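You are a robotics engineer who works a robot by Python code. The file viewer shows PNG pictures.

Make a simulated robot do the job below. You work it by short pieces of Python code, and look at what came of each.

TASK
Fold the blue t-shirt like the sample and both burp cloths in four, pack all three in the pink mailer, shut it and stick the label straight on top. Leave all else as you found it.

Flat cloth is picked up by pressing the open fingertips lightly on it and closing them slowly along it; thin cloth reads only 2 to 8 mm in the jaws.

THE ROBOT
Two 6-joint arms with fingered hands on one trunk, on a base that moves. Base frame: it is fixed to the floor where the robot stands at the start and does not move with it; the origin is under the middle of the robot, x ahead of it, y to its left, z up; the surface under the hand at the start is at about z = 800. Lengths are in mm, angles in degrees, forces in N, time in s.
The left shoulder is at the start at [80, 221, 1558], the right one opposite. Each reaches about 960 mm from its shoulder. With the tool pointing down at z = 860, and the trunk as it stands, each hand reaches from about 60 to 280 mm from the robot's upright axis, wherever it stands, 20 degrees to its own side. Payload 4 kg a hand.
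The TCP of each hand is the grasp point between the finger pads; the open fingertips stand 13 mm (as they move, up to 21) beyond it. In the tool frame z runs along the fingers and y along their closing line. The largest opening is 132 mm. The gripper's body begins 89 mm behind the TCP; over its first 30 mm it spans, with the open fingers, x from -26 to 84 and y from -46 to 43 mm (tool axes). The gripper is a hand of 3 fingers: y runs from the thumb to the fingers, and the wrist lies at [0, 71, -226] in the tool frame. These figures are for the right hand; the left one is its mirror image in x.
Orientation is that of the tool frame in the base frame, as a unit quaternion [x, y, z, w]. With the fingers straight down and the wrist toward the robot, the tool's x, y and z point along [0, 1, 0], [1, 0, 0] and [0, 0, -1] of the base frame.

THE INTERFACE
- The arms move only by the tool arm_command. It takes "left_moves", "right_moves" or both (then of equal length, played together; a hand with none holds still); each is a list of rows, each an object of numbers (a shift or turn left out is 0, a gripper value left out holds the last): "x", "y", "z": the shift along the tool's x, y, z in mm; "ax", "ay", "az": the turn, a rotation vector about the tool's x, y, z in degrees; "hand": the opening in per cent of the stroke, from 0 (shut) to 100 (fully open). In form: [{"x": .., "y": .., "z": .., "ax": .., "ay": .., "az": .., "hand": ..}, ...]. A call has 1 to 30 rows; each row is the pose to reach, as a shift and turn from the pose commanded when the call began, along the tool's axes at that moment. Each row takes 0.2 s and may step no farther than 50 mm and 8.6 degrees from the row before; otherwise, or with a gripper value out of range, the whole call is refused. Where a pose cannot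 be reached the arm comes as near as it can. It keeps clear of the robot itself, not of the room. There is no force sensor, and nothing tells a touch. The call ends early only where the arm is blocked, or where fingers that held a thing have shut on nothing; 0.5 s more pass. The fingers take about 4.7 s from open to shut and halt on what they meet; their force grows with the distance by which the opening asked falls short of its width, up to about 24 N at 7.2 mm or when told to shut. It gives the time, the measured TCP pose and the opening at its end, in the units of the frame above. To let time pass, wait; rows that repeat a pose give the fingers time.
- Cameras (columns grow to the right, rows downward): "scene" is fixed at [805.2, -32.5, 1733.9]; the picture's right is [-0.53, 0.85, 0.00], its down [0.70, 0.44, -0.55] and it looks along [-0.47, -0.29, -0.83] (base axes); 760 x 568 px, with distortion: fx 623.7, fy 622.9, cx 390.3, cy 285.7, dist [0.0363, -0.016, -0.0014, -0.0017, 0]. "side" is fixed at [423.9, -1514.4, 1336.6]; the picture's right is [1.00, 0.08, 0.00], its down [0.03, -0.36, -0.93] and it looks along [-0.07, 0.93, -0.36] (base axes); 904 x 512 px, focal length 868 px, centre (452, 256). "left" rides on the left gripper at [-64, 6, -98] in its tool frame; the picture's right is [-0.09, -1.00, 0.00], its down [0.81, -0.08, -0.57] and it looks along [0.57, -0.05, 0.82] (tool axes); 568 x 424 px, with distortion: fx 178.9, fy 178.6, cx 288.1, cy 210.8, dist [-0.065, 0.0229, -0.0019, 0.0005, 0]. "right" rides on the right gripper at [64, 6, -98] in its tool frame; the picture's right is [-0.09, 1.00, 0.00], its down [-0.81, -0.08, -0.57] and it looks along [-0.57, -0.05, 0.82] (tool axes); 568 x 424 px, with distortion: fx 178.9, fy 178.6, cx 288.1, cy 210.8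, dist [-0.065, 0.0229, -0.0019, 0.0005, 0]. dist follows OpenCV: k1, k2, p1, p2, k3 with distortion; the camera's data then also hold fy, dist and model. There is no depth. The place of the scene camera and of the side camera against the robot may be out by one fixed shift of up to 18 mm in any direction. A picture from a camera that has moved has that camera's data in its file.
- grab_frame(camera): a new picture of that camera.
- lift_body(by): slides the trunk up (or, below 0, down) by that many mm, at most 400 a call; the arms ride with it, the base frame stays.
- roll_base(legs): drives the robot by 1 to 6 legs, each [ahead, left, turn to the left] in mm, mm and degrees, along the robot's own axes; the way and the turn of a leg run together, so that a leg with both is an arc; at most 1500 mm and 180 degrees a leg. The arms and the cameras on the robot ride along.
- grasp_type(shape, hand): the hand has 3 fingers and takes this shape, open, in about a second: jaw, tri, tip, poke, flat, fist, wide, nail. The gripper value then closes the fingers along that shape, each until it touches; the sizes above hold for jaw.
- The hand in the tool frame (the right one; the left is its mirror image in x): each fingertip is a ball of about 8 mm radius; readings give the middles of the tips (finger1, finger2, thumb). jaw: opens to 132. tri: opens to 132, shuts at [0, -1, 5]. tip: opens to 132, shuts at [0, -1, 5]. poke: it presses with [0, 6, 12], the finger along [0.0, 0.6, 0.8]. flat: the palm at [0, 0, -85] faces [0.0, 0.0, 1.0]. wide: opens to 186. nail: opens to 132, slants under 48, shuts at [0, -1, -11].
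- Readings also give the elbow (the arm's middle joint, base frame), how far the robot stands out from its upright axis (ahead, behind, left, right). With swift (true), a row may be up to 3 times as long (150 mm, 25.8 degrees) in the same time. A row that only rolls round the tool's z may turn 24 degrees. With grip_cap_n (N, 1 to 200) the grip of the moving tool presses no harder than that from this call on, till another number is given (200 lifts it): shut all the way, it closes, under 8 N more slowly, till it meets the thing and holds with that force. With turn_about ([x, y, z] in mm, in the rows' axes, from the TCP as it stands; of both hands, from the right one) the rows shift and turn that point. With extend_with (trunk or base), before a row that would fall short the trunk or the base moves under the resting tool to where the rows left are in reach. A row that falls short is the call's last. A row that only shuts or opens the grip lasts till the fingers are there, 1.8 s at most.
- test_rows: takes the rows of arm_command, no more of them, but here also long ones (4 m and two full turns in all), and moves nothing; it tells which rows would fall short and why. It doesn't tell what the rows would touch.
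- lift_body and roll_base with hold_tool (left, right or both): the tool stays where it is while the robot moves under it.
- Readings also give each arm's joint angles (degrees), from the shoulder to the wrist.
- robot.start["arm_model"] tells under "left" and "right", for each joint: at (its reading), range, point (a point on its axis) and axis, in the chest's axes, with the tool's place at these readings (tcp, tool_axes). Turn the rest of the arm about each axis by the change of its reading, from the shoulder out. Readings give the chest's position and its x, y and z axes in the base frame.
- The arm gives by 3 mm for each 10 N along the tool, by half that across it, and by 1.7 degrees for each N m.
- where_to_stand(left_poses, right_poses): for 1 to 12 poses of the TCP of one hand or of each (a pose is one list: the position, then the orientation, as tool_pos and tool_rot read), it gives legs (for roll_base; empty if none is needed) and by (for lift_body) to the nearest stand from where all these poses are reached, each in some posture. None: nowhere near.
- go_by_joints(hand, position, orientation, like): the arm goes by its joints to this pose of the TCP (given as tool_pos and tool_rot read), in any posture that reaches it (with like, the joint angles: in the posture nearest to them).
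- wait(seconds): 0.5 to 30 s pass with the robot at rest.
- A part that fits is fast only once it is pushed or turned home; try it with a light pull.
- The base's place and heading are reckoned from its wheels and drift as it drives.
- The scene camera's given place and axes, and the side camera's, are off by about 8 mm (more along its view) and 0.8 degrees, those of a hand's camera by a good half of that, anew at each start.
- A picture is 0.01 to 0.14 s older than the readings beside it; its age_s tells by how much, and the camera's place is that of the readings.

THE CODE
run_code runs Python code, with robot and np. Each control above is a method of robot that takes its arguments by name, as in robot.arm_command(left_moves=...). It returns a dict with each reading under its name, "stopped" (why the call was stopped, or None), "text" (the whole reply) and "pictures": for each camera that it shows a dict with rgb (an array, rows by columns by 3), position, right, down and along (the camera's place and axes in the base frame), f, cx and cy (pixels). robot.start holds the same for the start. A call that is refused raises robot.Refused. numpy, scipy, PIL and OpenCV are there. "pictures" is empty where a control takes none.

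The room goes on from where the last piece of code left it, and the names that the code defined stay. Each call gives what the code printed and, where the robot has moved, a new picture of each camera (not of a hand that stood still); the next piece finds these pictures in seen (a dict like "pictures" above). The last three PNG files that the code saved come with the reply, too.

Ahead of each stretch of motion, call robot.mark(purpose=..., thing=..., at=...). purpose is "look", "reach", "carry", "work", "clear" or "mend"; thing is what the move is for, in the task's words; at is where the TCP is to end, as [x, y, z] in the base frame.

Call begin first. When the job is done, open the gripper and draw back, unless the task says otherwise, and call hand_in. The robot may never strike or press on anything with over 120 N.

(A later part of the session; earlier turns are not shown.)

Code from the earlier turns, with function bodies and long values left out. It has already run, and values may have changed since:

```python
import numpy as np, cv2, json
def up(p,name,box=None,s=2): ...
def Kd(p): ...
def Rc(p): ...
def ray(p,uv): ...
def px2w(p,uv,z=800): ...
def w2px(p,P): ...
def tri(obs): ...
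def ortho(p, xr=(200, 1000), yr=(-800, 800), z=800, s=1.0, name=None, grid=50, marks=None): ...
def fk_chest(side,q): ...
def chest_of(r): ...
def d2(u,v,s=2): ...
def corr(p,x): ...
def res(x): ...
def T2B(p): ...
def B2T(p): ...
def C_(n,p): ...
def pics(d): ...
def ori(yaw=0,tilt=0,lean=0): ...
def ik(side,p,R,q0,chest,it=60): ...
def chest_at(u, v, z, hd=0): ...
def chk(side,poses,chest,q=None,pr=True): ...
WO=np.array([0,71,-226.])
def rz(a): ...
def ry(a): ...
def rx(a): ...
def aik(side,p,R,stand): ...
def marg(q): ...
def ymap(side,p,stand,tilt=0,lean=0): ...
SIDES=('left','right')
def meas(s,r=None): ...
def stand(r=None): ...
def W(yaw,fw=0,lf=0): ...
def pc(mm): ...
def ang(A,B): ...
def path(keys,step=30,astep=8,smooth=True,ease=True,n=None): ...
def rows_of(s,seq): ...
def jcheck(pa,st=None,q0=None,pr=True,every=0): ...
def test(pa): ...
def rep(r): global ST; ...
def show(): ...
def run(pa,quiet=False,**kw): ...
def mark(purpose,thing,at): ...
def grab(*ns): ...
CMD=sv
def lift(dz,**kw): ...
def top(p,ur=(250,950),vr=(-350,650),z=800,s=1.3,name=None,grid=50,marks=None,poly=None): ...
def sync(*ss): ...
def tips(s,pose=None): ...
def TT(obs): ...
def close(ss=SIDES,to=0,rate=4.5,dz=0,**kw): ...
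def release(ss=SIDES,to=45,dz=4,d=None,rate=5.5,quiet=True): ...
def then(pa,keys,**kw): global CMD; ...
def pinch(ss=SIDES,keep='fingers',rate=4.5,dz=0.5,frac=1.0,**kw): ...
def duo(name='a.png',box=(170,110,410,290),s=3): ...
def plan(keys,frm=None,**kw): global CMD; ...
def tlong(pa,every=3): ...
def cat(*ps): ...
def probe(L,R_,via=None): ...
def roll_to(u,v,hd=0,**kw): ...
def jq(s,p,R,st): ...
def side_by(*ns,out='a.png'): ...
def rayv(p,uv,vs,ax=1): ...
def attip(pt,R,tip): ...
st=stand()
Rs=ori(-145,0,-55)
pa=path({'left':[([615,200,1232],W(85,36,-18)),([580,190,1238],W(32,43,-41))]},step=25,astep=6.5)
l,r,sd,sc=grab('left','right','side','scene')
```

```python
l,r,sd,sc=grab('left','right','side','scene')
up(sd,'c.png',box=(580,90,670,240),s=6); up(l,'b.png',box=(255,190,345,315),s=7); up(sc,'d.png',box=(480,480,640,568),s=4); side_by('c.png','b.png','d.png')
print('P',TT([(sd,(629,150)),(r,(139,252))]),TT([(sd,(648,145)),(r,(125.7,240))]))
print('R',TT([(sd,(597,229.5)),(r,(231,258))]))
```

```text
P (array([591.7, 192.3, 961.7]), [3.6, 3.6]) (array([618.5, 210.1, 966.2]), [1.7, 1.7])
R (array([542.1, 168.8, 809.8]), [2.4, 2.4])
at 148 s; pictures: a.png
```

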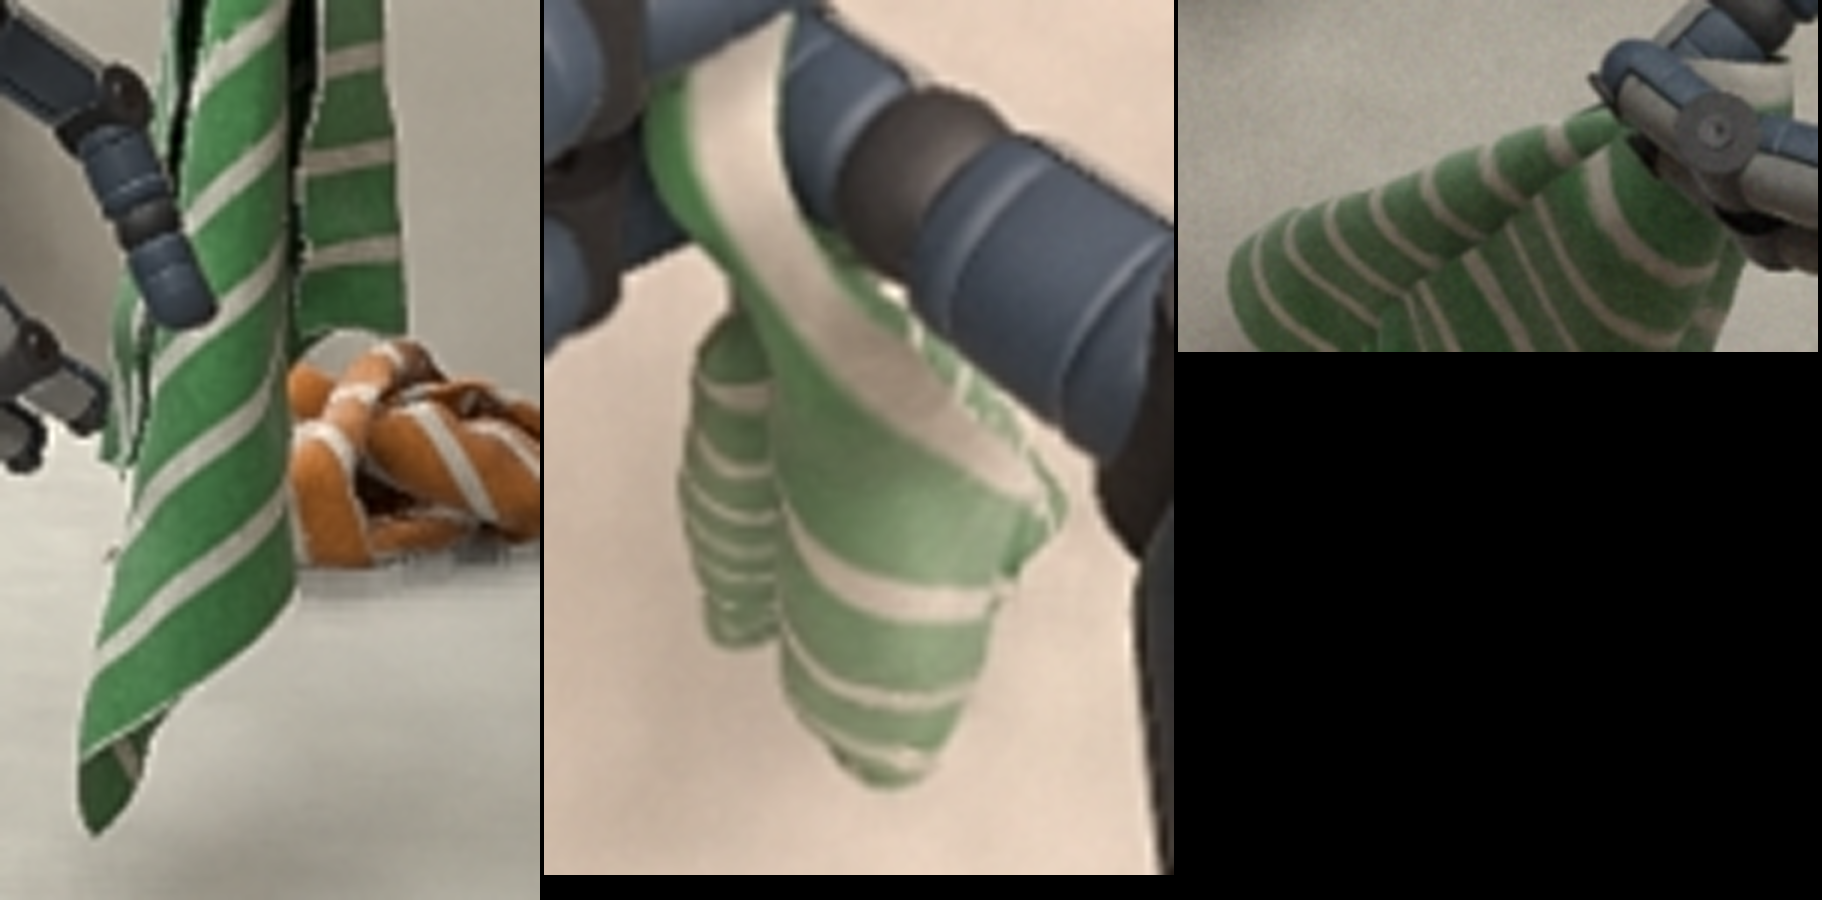

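```python
for uv in[(328,265),(326,262),(323,268)]: print('S',uv,TT([(sd,(601,167)),(l,uv)]))
print(rayv(sd,(601,167),[150,170,190,210]))
print('edge at r',rayv(r,(137,288),[150,170,190]), rayv(r,(60,313),[150,170,190]))
print('pleat',rayv(sc,(492,552),[940,960,980],2))
st=stand()
for hd in(50,60,70,80,90,100):
    print(hd,'thumb far',[jq('right',(530,170,940),ori(hd-270,0,-ln),st)[0][3:] for ln in(45,60,80)],'fingers far',[jq('right',(530,170,940),ori(hd-90,0,ln),st)[0][3:] for ln in(45,60,80)])
```

```text
S (328, 265) (array([543.2, 159.5, 932.1]), [2.3, 2.3])
S (326, 262) (array([547. , 156.8, 933. ]), [1.1, 1.1])
S (323, 268) (array([544.5, 170.9, 929.3]), [0.8, 0.8])
[[547. 150. 935.]
 [544. 170. 929.]
 [541. 190. 924.]
 [538. 210. 919.]]
edge at r [[ 551.  150. 1003.]
 [ 551.  170.  991.]
 [ 550.  190.  979.]] [[ 555.  150. 1054.]
 [ 555.  170. 1047.]
 [ 554.  190. 1039.]]
pleat [[603. 142. 940.]
 [608. 143. 960.]
 [613. 143. 980.]]
50 thumb far [array([-23., -46., -95.]), array([-22., -25., -87.]), array([-155.,   -5.,   59.])] fingers far [array([  58., -102.,   36.]), array([ 68., -98.,  19.]), array([ 81., -96.,  -5.])]
60 thumb far [array([  -5.,  -42., -117.]), array([  17.,  -24., -129.]), array([104., -16., 157.])] fingers far [array([  58., -111.,   29.]), array([  67., -107.,   14.]), array([  78., -106.,   -8.])]
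70 thumb far [array([  14.,  -43., -139.]), array([  42.,  -33., -157.]), array([ 94., -31., 165.])] fingers far [array([  56., -119.,   22.]), array([  65., -116.,    8.]), array([  75., -115.,  -12.])]
80 thumb far [array([  28.,  -49., -157.]), array([  54.,  -43., -171.]), array([ 90., -45., 166.])] fingers far [array([  53., -126.,   14.]), array([  61., -124.,    2.]), array([  69., -123.,  -19.])]
90 thumb far [array([  39.,  -56., -170.]), array([ 60., -54., 180.]), array([ 88., -56., 165.])] fingers far [array([  48., -131.,    5.]), array([  56., -130.,   -7.]), array([  61., -128.,  -28.])]
100 thumb far [array([ 46., -63., 180.]), array([ 64., -63., 173.]), array([ 87., -67., 163.])] fingers far [array([  41., -136.,   -6.]), array([  48., -134.,  -17.]), '']
at 148 s; pictures: none, as the robot has not moved
```

```python
Rg=ori(68-270,0,-84); THB=(0,-36,4)
sv={s:list(CMD[s]) for s in SIDES}; st=stand()
pa=path({'right':[([530,20,975],ori(-160,0,-62),pc(55)),(attip([525,120,905],Rg,THB),Rg,pc(55))]},step=30,astep=7.5)
pb=plan({'right':[(attip([530,180,900],Rg,THB),),(attip([600,185,903],Rg,THB),),(attip([600,188,950],Rg,THB),)]},pa,step=15)
al=cat(pa,pb); jcheck(al,every=3); tlong(al,2)
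```

```text
right 0 [ 570.  -40. 1020.] [ 19.  -5. 119.  52. -80.  88.]
   right 3 [ 566.  -36. 1017.] [ 20.   3. 114.  54. -87. 110.]
   right 6 [ 558.  -26. 1009.] [ 21.   8. 106.  57. -91. 128.]
   right 9 [549. -12. 998.] [ 22.  12.  96.  61. -93. 143.]
   right 12 [538.   7. 985.] [ 23.  14.  85.  66. -92. 156.]
   right 15 [525.  30. 968.] [ 25.   9.  81.  72. -85. 165.]
   right 18 [508.  79. 937.] [ 22.  -5.  86.  83. -64. 164.]
   right 21 [490. 130. 905.] [ 11. -15.  84. 108. -41. 150.]
   right 24 [492. 176. 901.] [  0. -15.  83. 118. -32. 142.]
   right 27 [512. 192. 901.] [ -3. -12.  81. 121. -29. 139.]
   right 30 [564. 194. 903.] [ -3.  -5.  74. 120. -29. 141.]
   right 33 [565. 197. 940.] [ -3.  -7.  83. 108. -26. 154.]
right 35 rows; reach margin 103 joint margin 6 (row 16) max jump 10 end [ -3.  -7.  85. 105. -25. 158.]
[0, 2, 4, 6, 8, 10, 12, 14, 16, 18, 20, 22, 24, 26, 28, 30, 32, 34] every row is in reach
at 148 s; pictures: scene, side
```

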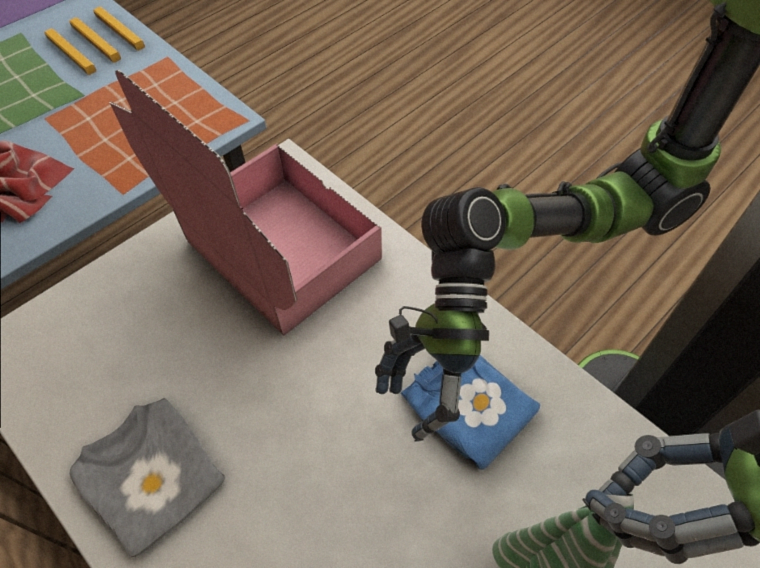

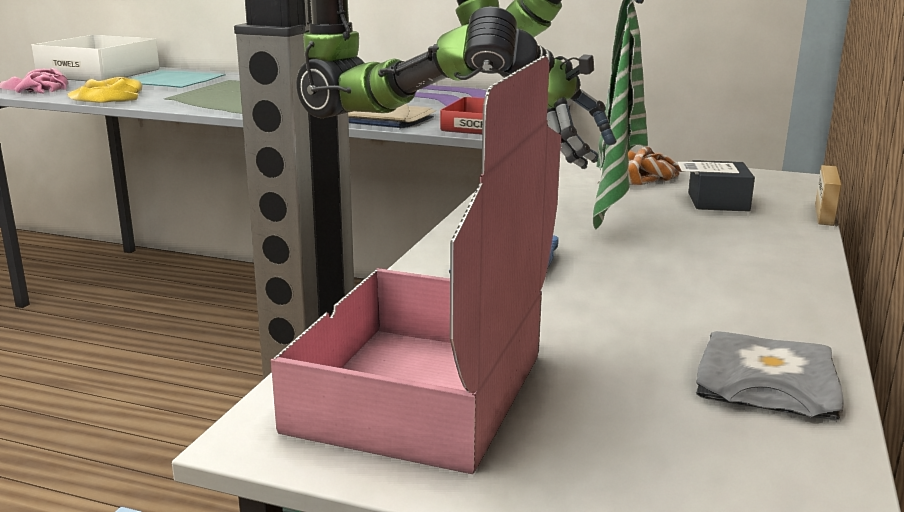

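```python
mark('mend','green burp cloth',[565,195,1010])
lift(60)
pa=path({'right':[([520,55,1030],ori(-160,0,-62),pc(55)),(attip([522,150,962],Rg,THB),Rg,pc(55))]},step=30,astep=8)
jcheck(pa); run(pa)
l,r,sd,sc=grab('left','right','side','scene')
up(sd,'c.png',box=(550,50,680,210),s=5); up(r,'b.png',box=(150,90,430,330),s=3.3); side_by('c.png','b.png')
print(w2px(r,T2B([[545,165,991],[551,153,1060],[542,169,870],[540,260,960]])).round())
```

```text
t 149.2 stopped None stand [1.6700e+01 2.1630e+02 1.5175e+03 2.0000e-01]
left [ 578.6  190.3 1297.8] err [-1.4  0.3 -0.2] 0.1deg w 0.0 [[-11.9, 3.2, 6.7], [11.8, 5.5, 6.0], [-0.4, -0.8, 1.5]] [ -10.   20.  124.   63. -110.   62.]
right [ 569.1  -39.2 1079.2] err [-0.9  0.8 -0.8] 0.2deg w 59.5 [[11.9, 38.3, 5.0], [-11.7, 37.8, 5.4], [0.1, -39.1, 3.5]] [ 18.  -6. 120.  52. -78.  84.]
right 20 rows; reach margin 136 joint margin 5 (row 14) max jump 13 end [  4. -16.  84. 114. -35. 145.]
t 154.2 stopped None stand [1.6700e+01 2.1630e+02 1.5172e+03 2.0000e-01]
left [ 579.6  190.6 1298.6] err [-0.4  0.6  0.6] 0.1deg w 0.0 [[-11.9, 3.2, 6.7], [11.8, 5.5, 6.0], [-0.4, -0.8, 1.5]] [ -10.   20.  123.   63. -110.   62.]
right [487.  160.4 962.1] err [-0.1  0.6 -0.3] 0.2deg w 55.5 [[11.8, 35.8, 4.6], [-12.1, 35.9, 5.5], [0.1, -36.9, 3.7]] [  4. -16.  85. 114. -35. 145.]
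[[236. 227.]
 [241. 287.]
 [196.  54.]
 [281. 163.]]
at 154 s; pictures: scene, right, left, side, a.png
```

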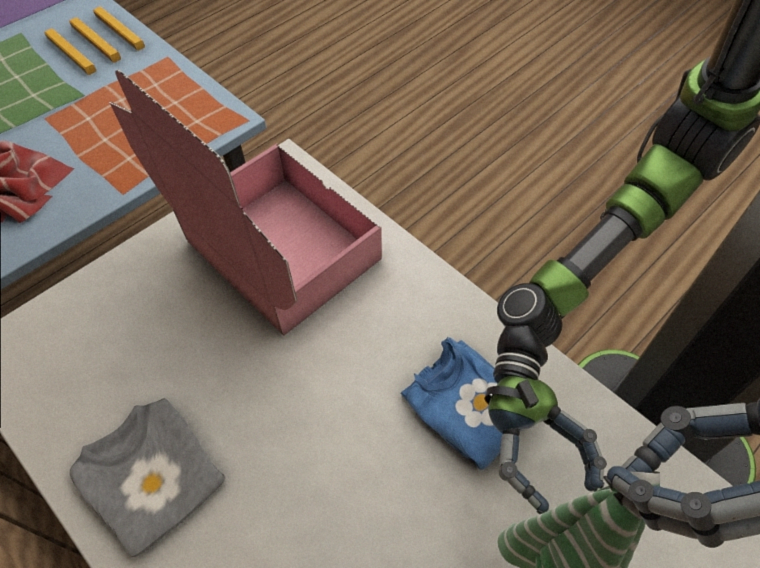

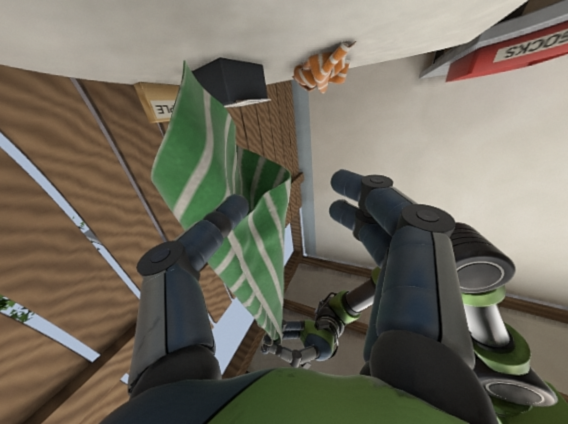

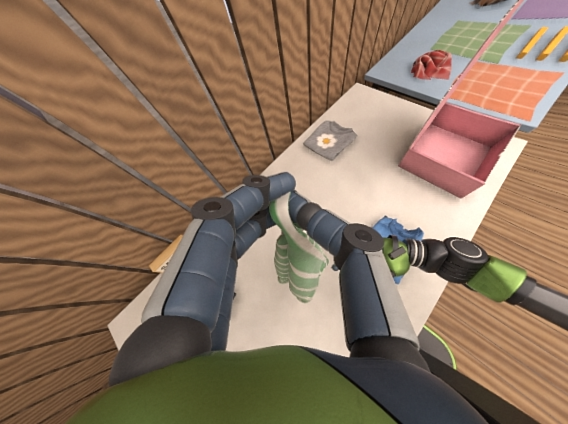

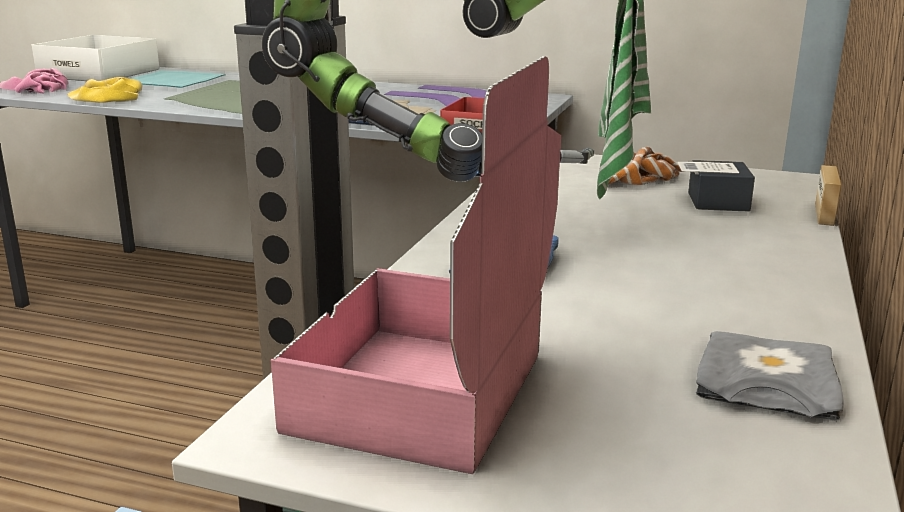

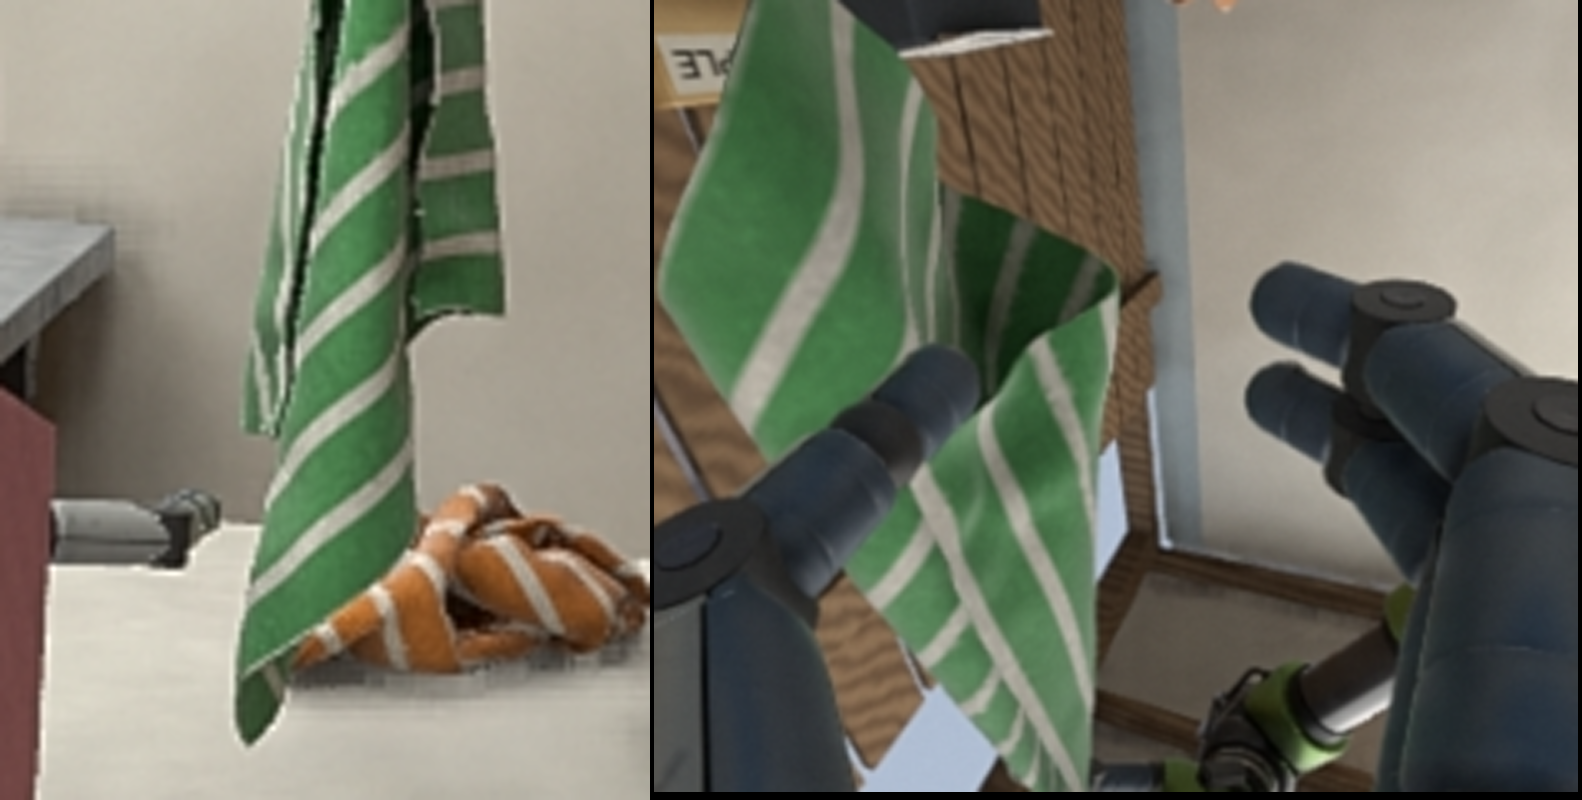

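```python
print('S',TT([(sd,(605,137)),(r,(229,229))]), 'fold',TT([(sd,(598.5,136)),(r,(290,175))]))
run(path({'right':[(attip([535,182,964],Rg,THB),),(attip([560,192,966],Rg,THB),),(attip([588,192,968],Rg,THB),)]},step=13))
l,r,sd,sc=grab('left','right','side','scene')
up(sd,'c.png',box=(560,50,690,210),s=5); up(r,'b.png',box=(150,90,430,330),s=3.3); side_by('c.png','b.png')
```

```text
S (array([548.3, 158.8, 988.5]), [1.2, 1.2]) fold (array([523.4, 244.5, 969.1]), [0.3, 0.3])
t 156.2 stopped None stand [1.6700e+01 2.1630e+02 1.5172e+03 2.0000e-01]
left [ 579.5  190.7 1298.6] err [-0.5  0.7  0.6] 0.1deg w 0.0 [[-11.9, 3.2, 6.7], [11.8, 5.5, 6.0], [-0.4, -0.8, 1.5]] [ -10.   20.  124.   63. -110.   62.]
right [552.8 202.7 968.8] err [-0.4  0.9  0.4] 0.2deg w 55.5 [[11.8, 35.8, 4.6], [-12.1, 35.9, 5.5], [0.1, -36.9, 3.7]] [ -5.  -7.  78. 120. -27. 142.]
at 158 s; pictures: scene, right, side, a.png
```

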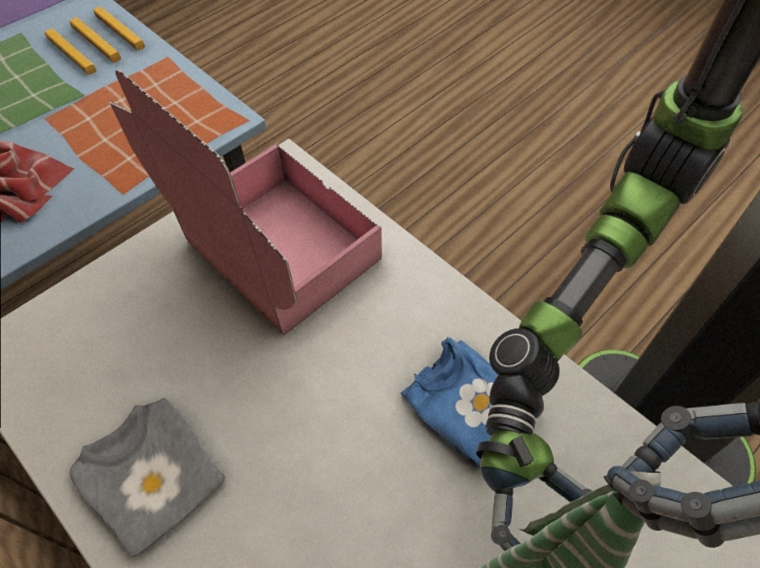

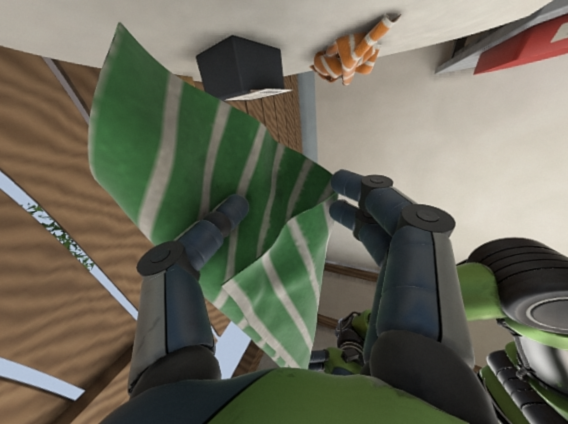

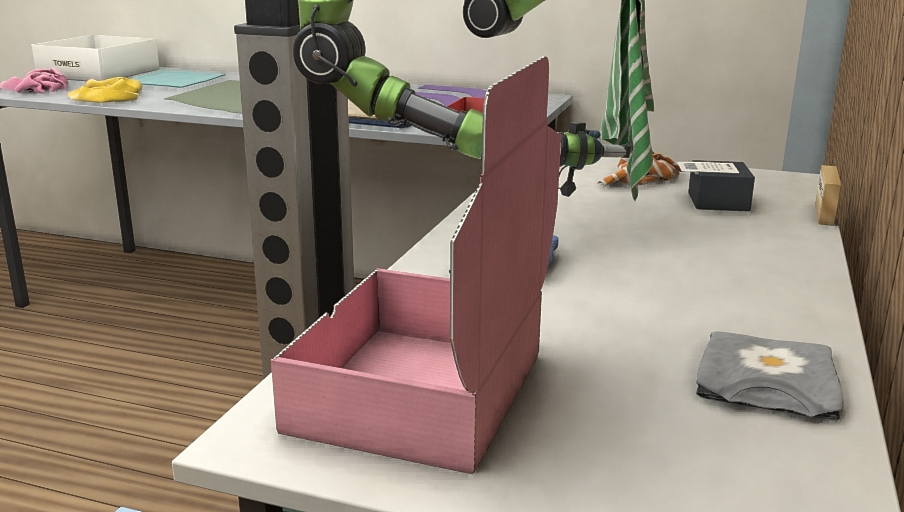

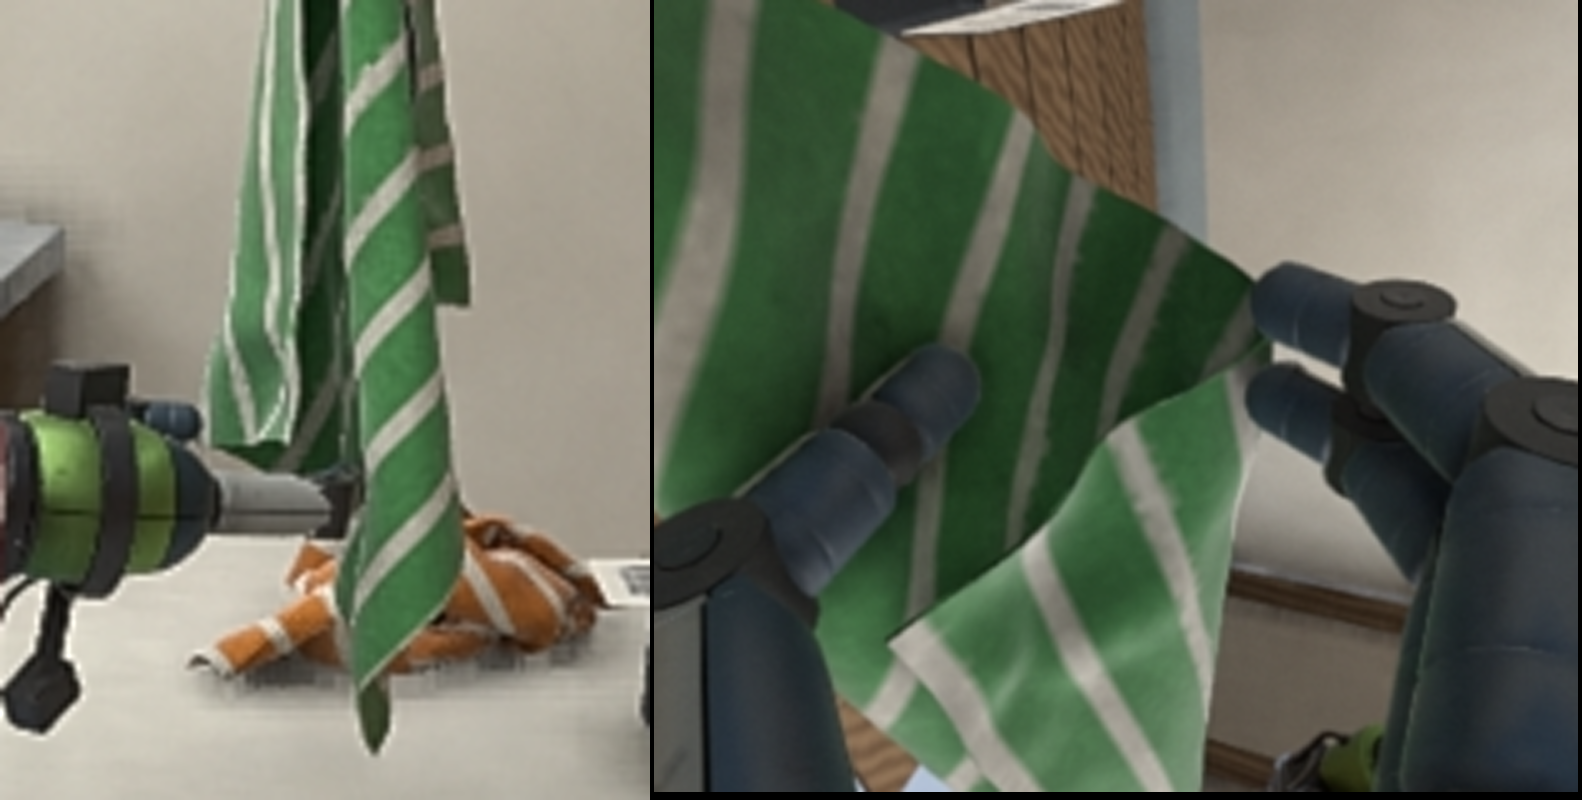

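```python
Sx=TT([(sd,(618,138)),(r,(222,285))]); print(Sx,TT([(sd,(611,138.5)),(r,(262,254))]))
Rg2=ori(84-270,0,-82)
pa=path({'right':[(attip([592,183,990],Rg,THB),ori(75-270,0,-83)),(attip([593,177,1012],Rg2,THB),Rg2,pc(50))]},step=14,astep=5)
jcheck(pa); run(pa)
l,r,sd,sc=grab('left','right','side','scene')
up(sd,'c.png',box=(560,50,690,210),s=4); up(r,'b.png',box=(150,90,430,330),s=2.7); side_by('c.png','b.png')
```

```text
(array([573.5, 149. , 989.8]), [0.1, 0.1]) (array([558.7, 170.2, 982.8]), [0.7, 0.7])
right 5 rows; reach margin 116 joint margin 5 (row 4) max jump 10 end [  6.  -1.  80.  91. -49. 167.]
t 159.2 stopped None stand [1.6700e+01 2.1630e+02 1.5172e+03 2.0000e-01]
left [ 579.2  190.6 1298.8] err [-0.8  0.6  0.8] 0.1deg w 0.0 [[-11.9, 3.2, 6.7], [11.8, 5.5, 6.0], [-0.4, -0.8, 1.5]] [ -10.   20.  124.   63. -110.   62.]
right [ 556.2  177.3 1012.4] err [-0.6  0.5 -0.2] 0.2deg w 34.7 [[12.1, 23.5, 3.8], [-12.0, 23.0, 4.1], [-0.4, -22.4, 3.6]] [  5.  -1.  81.  90. -48. 167.]
at 160 s; pictures: scene, right, side, a.png
```

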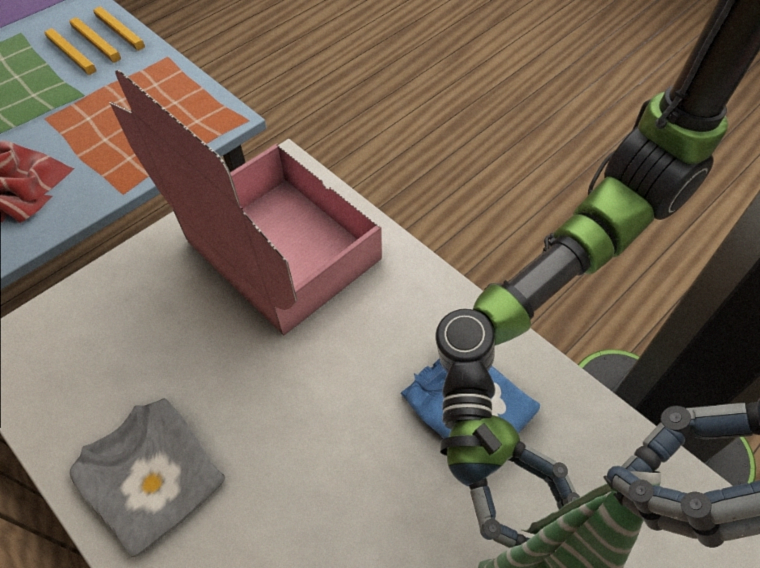

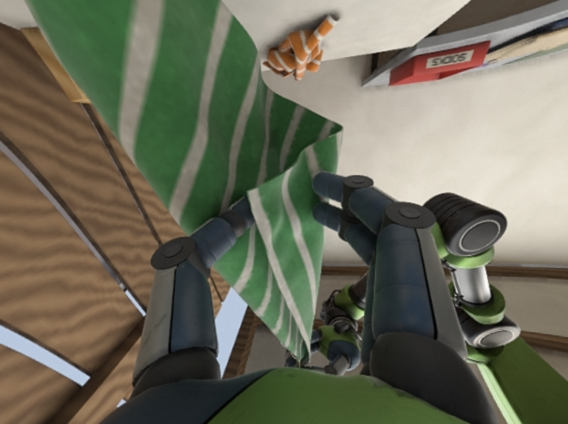

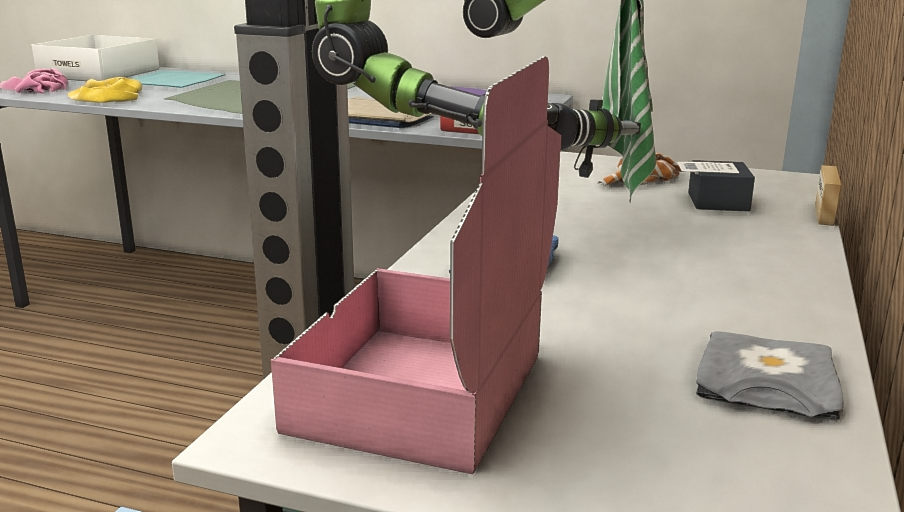

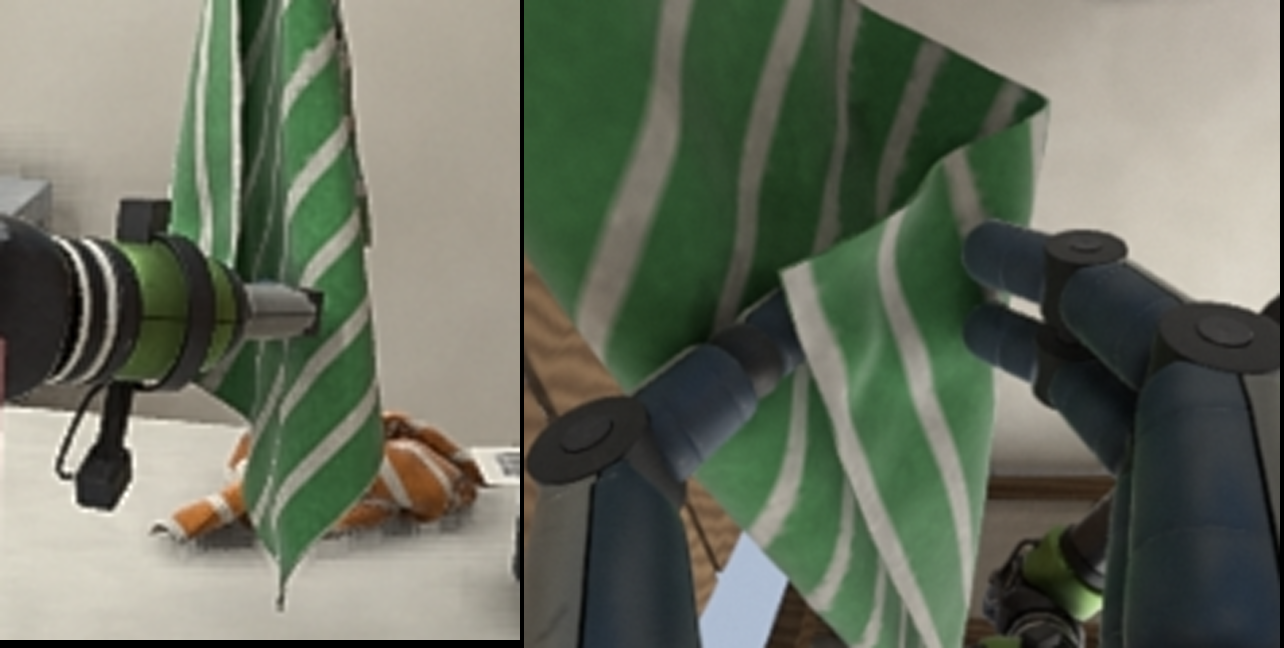

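```python
p,R,h=CMD['right']
run({'right':[(p,R,0.),(p,R,0.)]})
l,r=grab('left','right'); up(r,'a.png',box=(170,110,410,310),s=3)
Rr=ori(-165,0,-5)
pa=path({'left':[([600,255,1262],W(60,38,-28)),([660,315,1200],W(100,28,-8)),([700,322,1150],W(120,24,0))],
         'right':[([575,130,1050],ori(-172,0,-60)),([640,75,1110],W(-158,12,25)),([700,62,1150],W(-150,22,0))]},step=24,astep=7)
jcheck(pa,every=3); print([round(np.linalg.norm(a[0]-b[0])) for a,b in zip(pa['left'],pa['right'])], np.linalg.norm(CMD['left'][0]-CMD['right'][0]))
```

```text
t 161.7 stopped None stand [1.6700e+01 2.1630e+02 1.5172e+03 2.0000e-01]
left [ 579.3  190.6 1298.6] err [-0.7  0.6  0.6] 0.1deg w 0.0 [[-11.9, 3.2, 6.7], [11.8, 5.5, 6.0], [-0.4, -0.8, 1.5]] [ -10.   20.  124.   63. -110.   62.]
right [ 556.4  177.5 1012.5] err [-0.4  0.7 -0.1] 0.2deg w 11.8 [[11.9, 7.7, 1.8], [-12.3, 7.4, 1.6], [-0.3, -3.1, -3.0]] [  5.  -1.  81.  91. -48. 167.]
   left 0 [ 582.  199. 1294.] [  -9.   20.  123.   63. -109.   64.]
   left 3 [ 596.  247. 1268.] [  -4.   19.  121.   64. -105.   80.]
   left 6 [ 618.  282. 1241.] [ -2.  18. 119.  58. -99.  93.]
   left 9 [ 648.  310. 1212.] [ -2.  20. 114.  49. -93. 105.]
   left 12 [ 677.  319. 1180.] [ -4.  21. 108.  39. -85. 116.]
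   left 15 [ 700.  322. 1150.] [ -7.  22. 102.  30. -76. 124.]
left 16 rows; reach margin 208 joint margin 7 (row 0) max jump 5 end [ -7.  22. 102.  30. -76. 124.]
   right 0 [ 558.  171. 1017.] [  7.   0.  82.  86. -51. 169.]
   right 3 [ 571.  137. 1044.] [  9.   7.  89.  65. -66. 178.]
   right 6 [ 593.  107. 1071.] [  9.   9.  97.  53. -70. 174.]
   right 9 [ 626.   82. 1099.] [  7.  11. 104.  43. -69. 166.]
   right 12 [ 663.   68. 1127.] [  2.  15. 107.  29. -68. 159.]
   right 15 [ 700.   62. 1150.] [ -4.  19. 106.  17. -67. 151.]
right 16 rows; reach margin 129 joint margin -6 (row 4) max jump 8 end [ -4.  19. 106.  17. -67. 151.]
[279, 267, 258, 251, 246, 244, 245, 248, 252, 256, 257, 257, 257, 258, 260, 260] 286.68888946966325
at 163 s; pictures: scene, right, side, a.png
```

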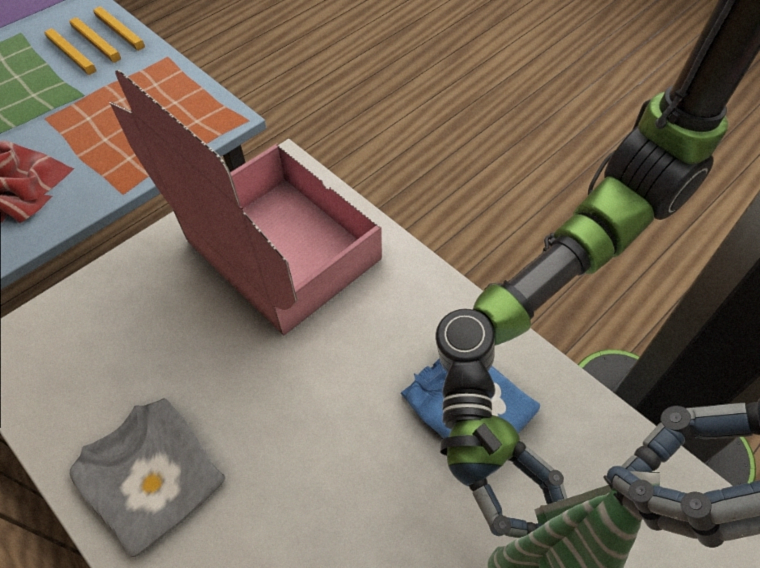

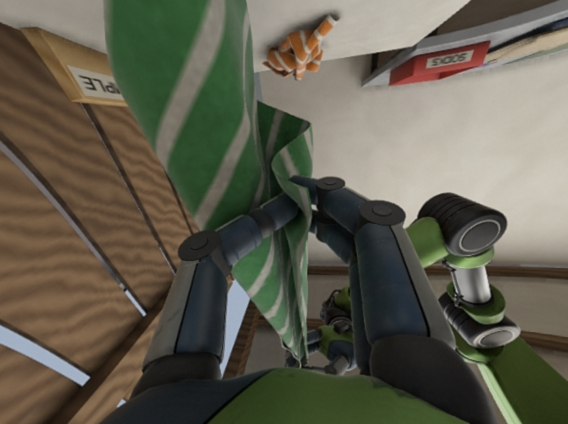

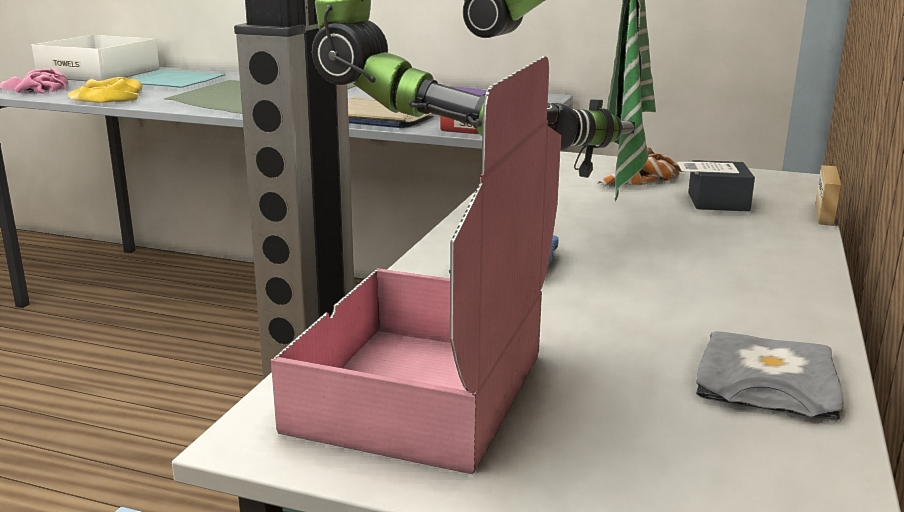

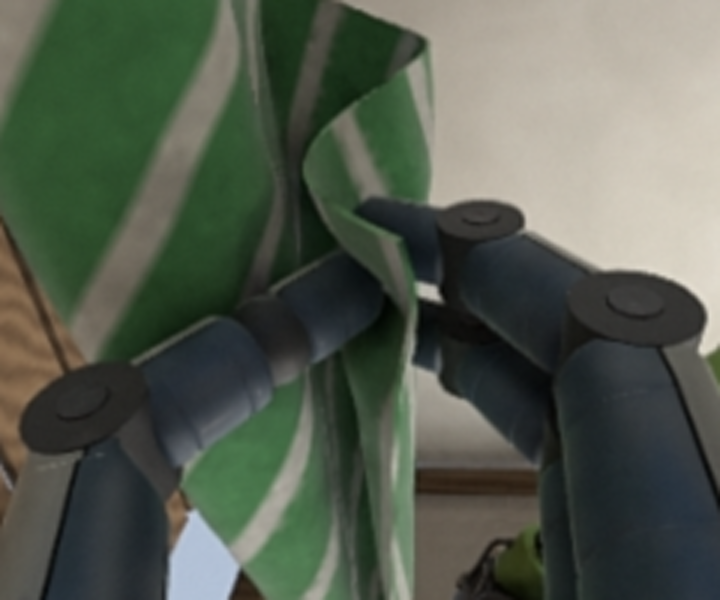

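```python
pa=path({'left':[([600,262,1262],W(60,38,-28)),([660,322,1200],W(100,28,-8)),([700,335,1150],W(120,24,0))],
         'right':[([575,125,1045],W(-165,12,62)),([640,70,1110],W(-152,18,28)),([700,57,1150],W(-150,22,0))]},step=24,astep=7)
jcheck(pa); d=[round(np.linalg.norm(a[0]-b[0])) for a,b in zip(pa['left'],pa['right'])]; print(d)
mark('work','green burp cloth',[700,335,1150])
if max(d)<286: run(pa)
l,r,sd,sc=grab('left','right','side','scene'); up(sd,'c.png',box=(600,0,800,270),s=3); duo('b.png',box=(130,90,450,360),s=2); side_by('c.png','b.png')
```

```text
left 16 rows; reach margin 210 joint margin 7 (row 0) max jump 5 end [ -5.  22. 102.  31. -77. 123.]
right 16 rows; reach margin 128 joint margin 7 (row 0) max jump 8 end [ -3.  19. 106.  17. -67. 151.]
[281, 273, 266, 261, 258, 256, 256, 258, 261, 265, 268, 270, 272, 275, 277, 278]
t 166.8 stopped None stand [1.6700e+01 2.1630e+02 1.5172e+03 2.0000e-01]
left [ 699.6  335.6 1150.8] err [-0.4  0.6  0.8] 0.3deg w 0.0 [[-12.2, 3.9, 5.9], [11.8, 2.9, 5.5], [0.7, -0.2, 2.5]] [ -5.  21. 103.  31. -78. 124.]
right [ 699.4   57.8 1150. ] err [-0.6  0.8  0. ] 0.1deg w 3.7 [[11.8, 5.6, 3.0], [-12.2, 6.1, 4.3], [0.3, -1.8, -1.3]] [ -3.  18. 107.  17. -67. 151.]
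at 170 s; pictures: scene, right, left, side, a.png
```

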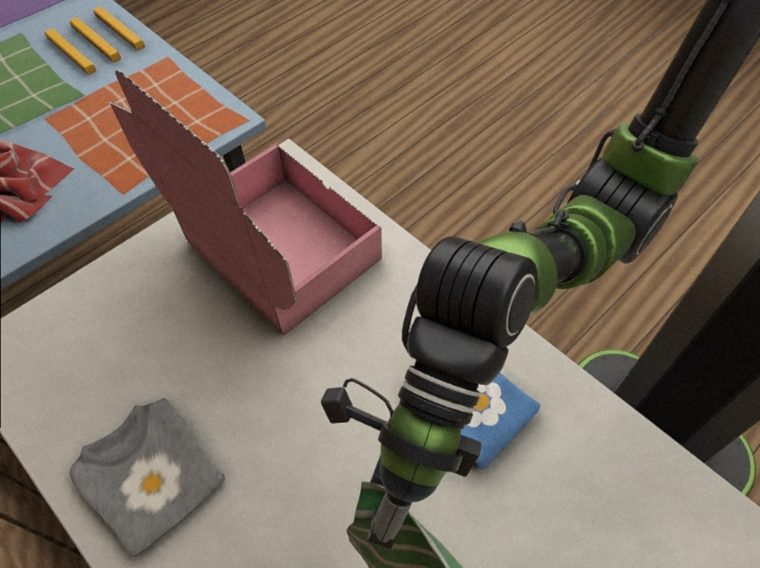

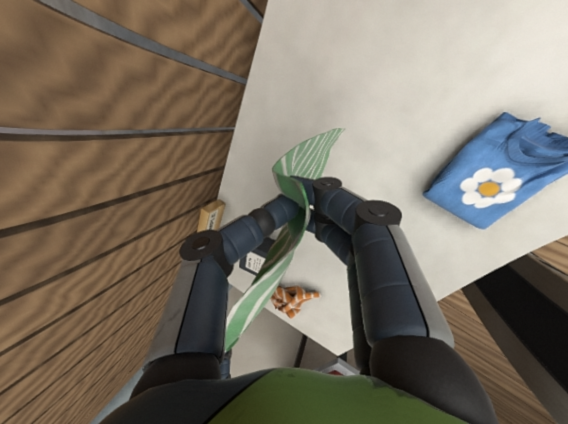

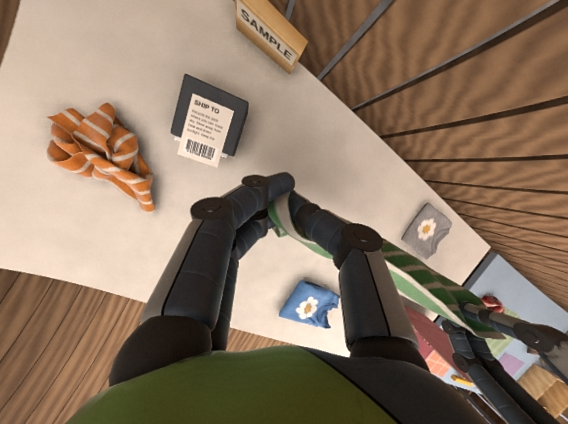

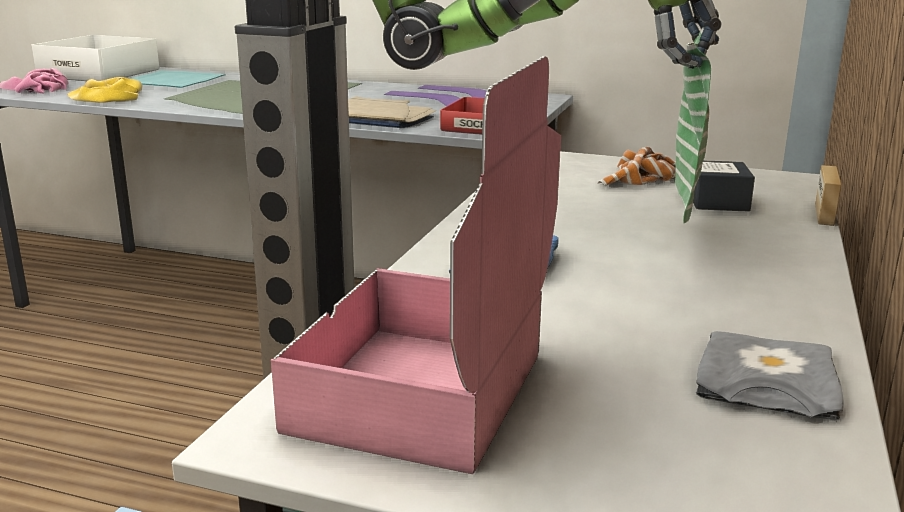

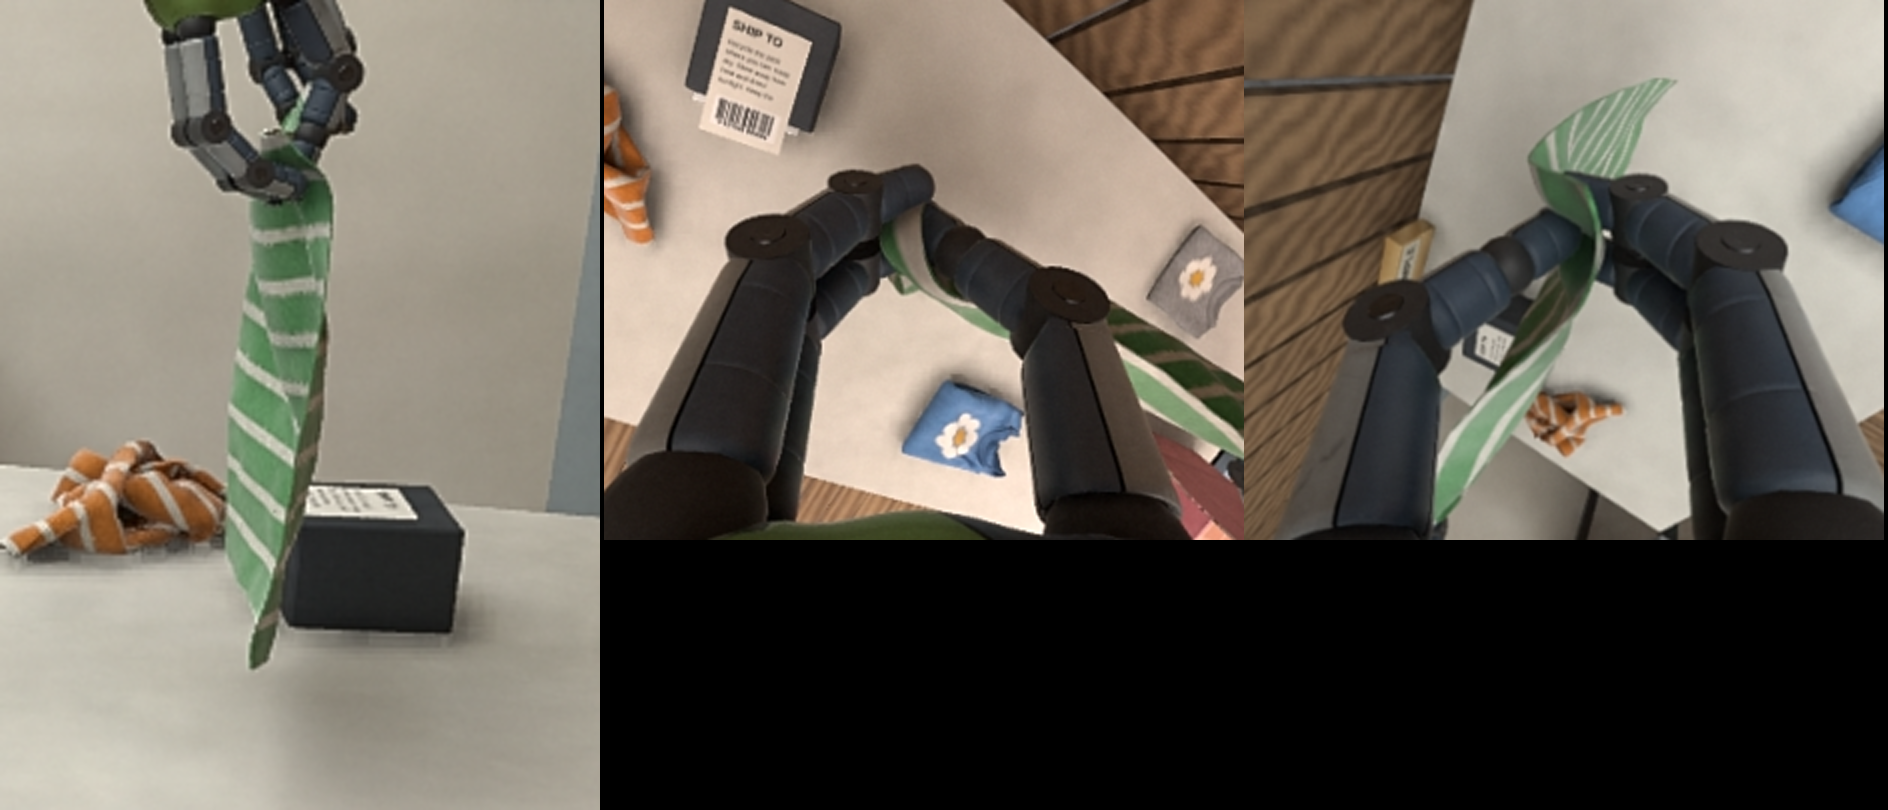

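```python
print(TT([(sd,(686,222)),(r,(345,128))]),TT([(sd,(677,184)),(l,(277,236))]))
mark('work','green burp cloth',[720,335,940])
lift(-40)
pa=path({'left':[([560,335,1108],W(122,28)),([548,335,1090],),([640,335,1012],W(124,24)),([722,335,942],W(126,20))],
         'right':[([560,57,1108],W(-150,26)),([548,57,1090],),([640,57,1012],W(-150,22)),([722,57,942],W(-150,20))]},step=22)
jcheck(pa); run(pa)
l,r,sd,sc=grab('left','right','side','scene')
top(l,ur=(480,780),vr=(-10,400),s=2,z=801,name='a.png'); top(r,ur=(480,780),vr=(-10,400),s=2,z=801,name='b.png'); side_by('a.png','b.png')
```

```text
(array([710.2,  12. , 893.3]), [0.5, 0.5]) (array([644.8, 239.1, 900. ]), [31.8, 31.8])
t 171.0 stopped None stand [1.6800e+01 2.1630e+02 1.4783e+03 2.0000e-01]
left [ 699.4  335.4 1111.3] err [-0.6  0.4  1.3] 0.2deg w 0.0 [[-12.2, 3.9, 5.9], [11.8, 4.1, 5.7], [0.7, -0.2, 2.5]] [ -5.  21. 103.  31. -78. 124.]
right [ 700.1   58.1 1110.6] err [0.1 1.1 0.6] 0.1deg w 3.7 [[11.8, 5.6, 3.0], [-12.2, 6.1, 4.3], [0.3, -1.8, -1.3]] [ -3.  18. 107.  17. -67. 151.]
left 19 rows; reach margin 109 joint margin 18 (row 6) max jump 6 end [ -5.  20.  76.  35. -54. 115.]
right 19 rows; reach margin 123 joint margin 15 (row 6) max jump 6 end [ -3.  17.  80.  24. -43. 140.]
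t 176.5 stopped None stand [1.6700e+01 2.1630e+02 1.4786e+03 2.0000e-01]
left [722.4 334.9 942.8] err [ 0.4 -0.1  0.8] 0.1deg w 0.0 [[-12.2, 3.9, 5.9], [12.1, 2.8, 5.4], [0.7, -0.2, 2.5]] [ -5.  20.  77.  35. -54. 115.]
right [721.4  57.6 942.2] err [-0.6  0.6  0.2] 0.1deg w 3.7 [[11.8, 5.6, 3.0], [-12.2, 6.1, 4.3], [0.3, -1.8, -1.3]] [ -3.  16.  81.  24. -43. 140.]
at 179 s; pictures: scene, right, left, side, a.png
```

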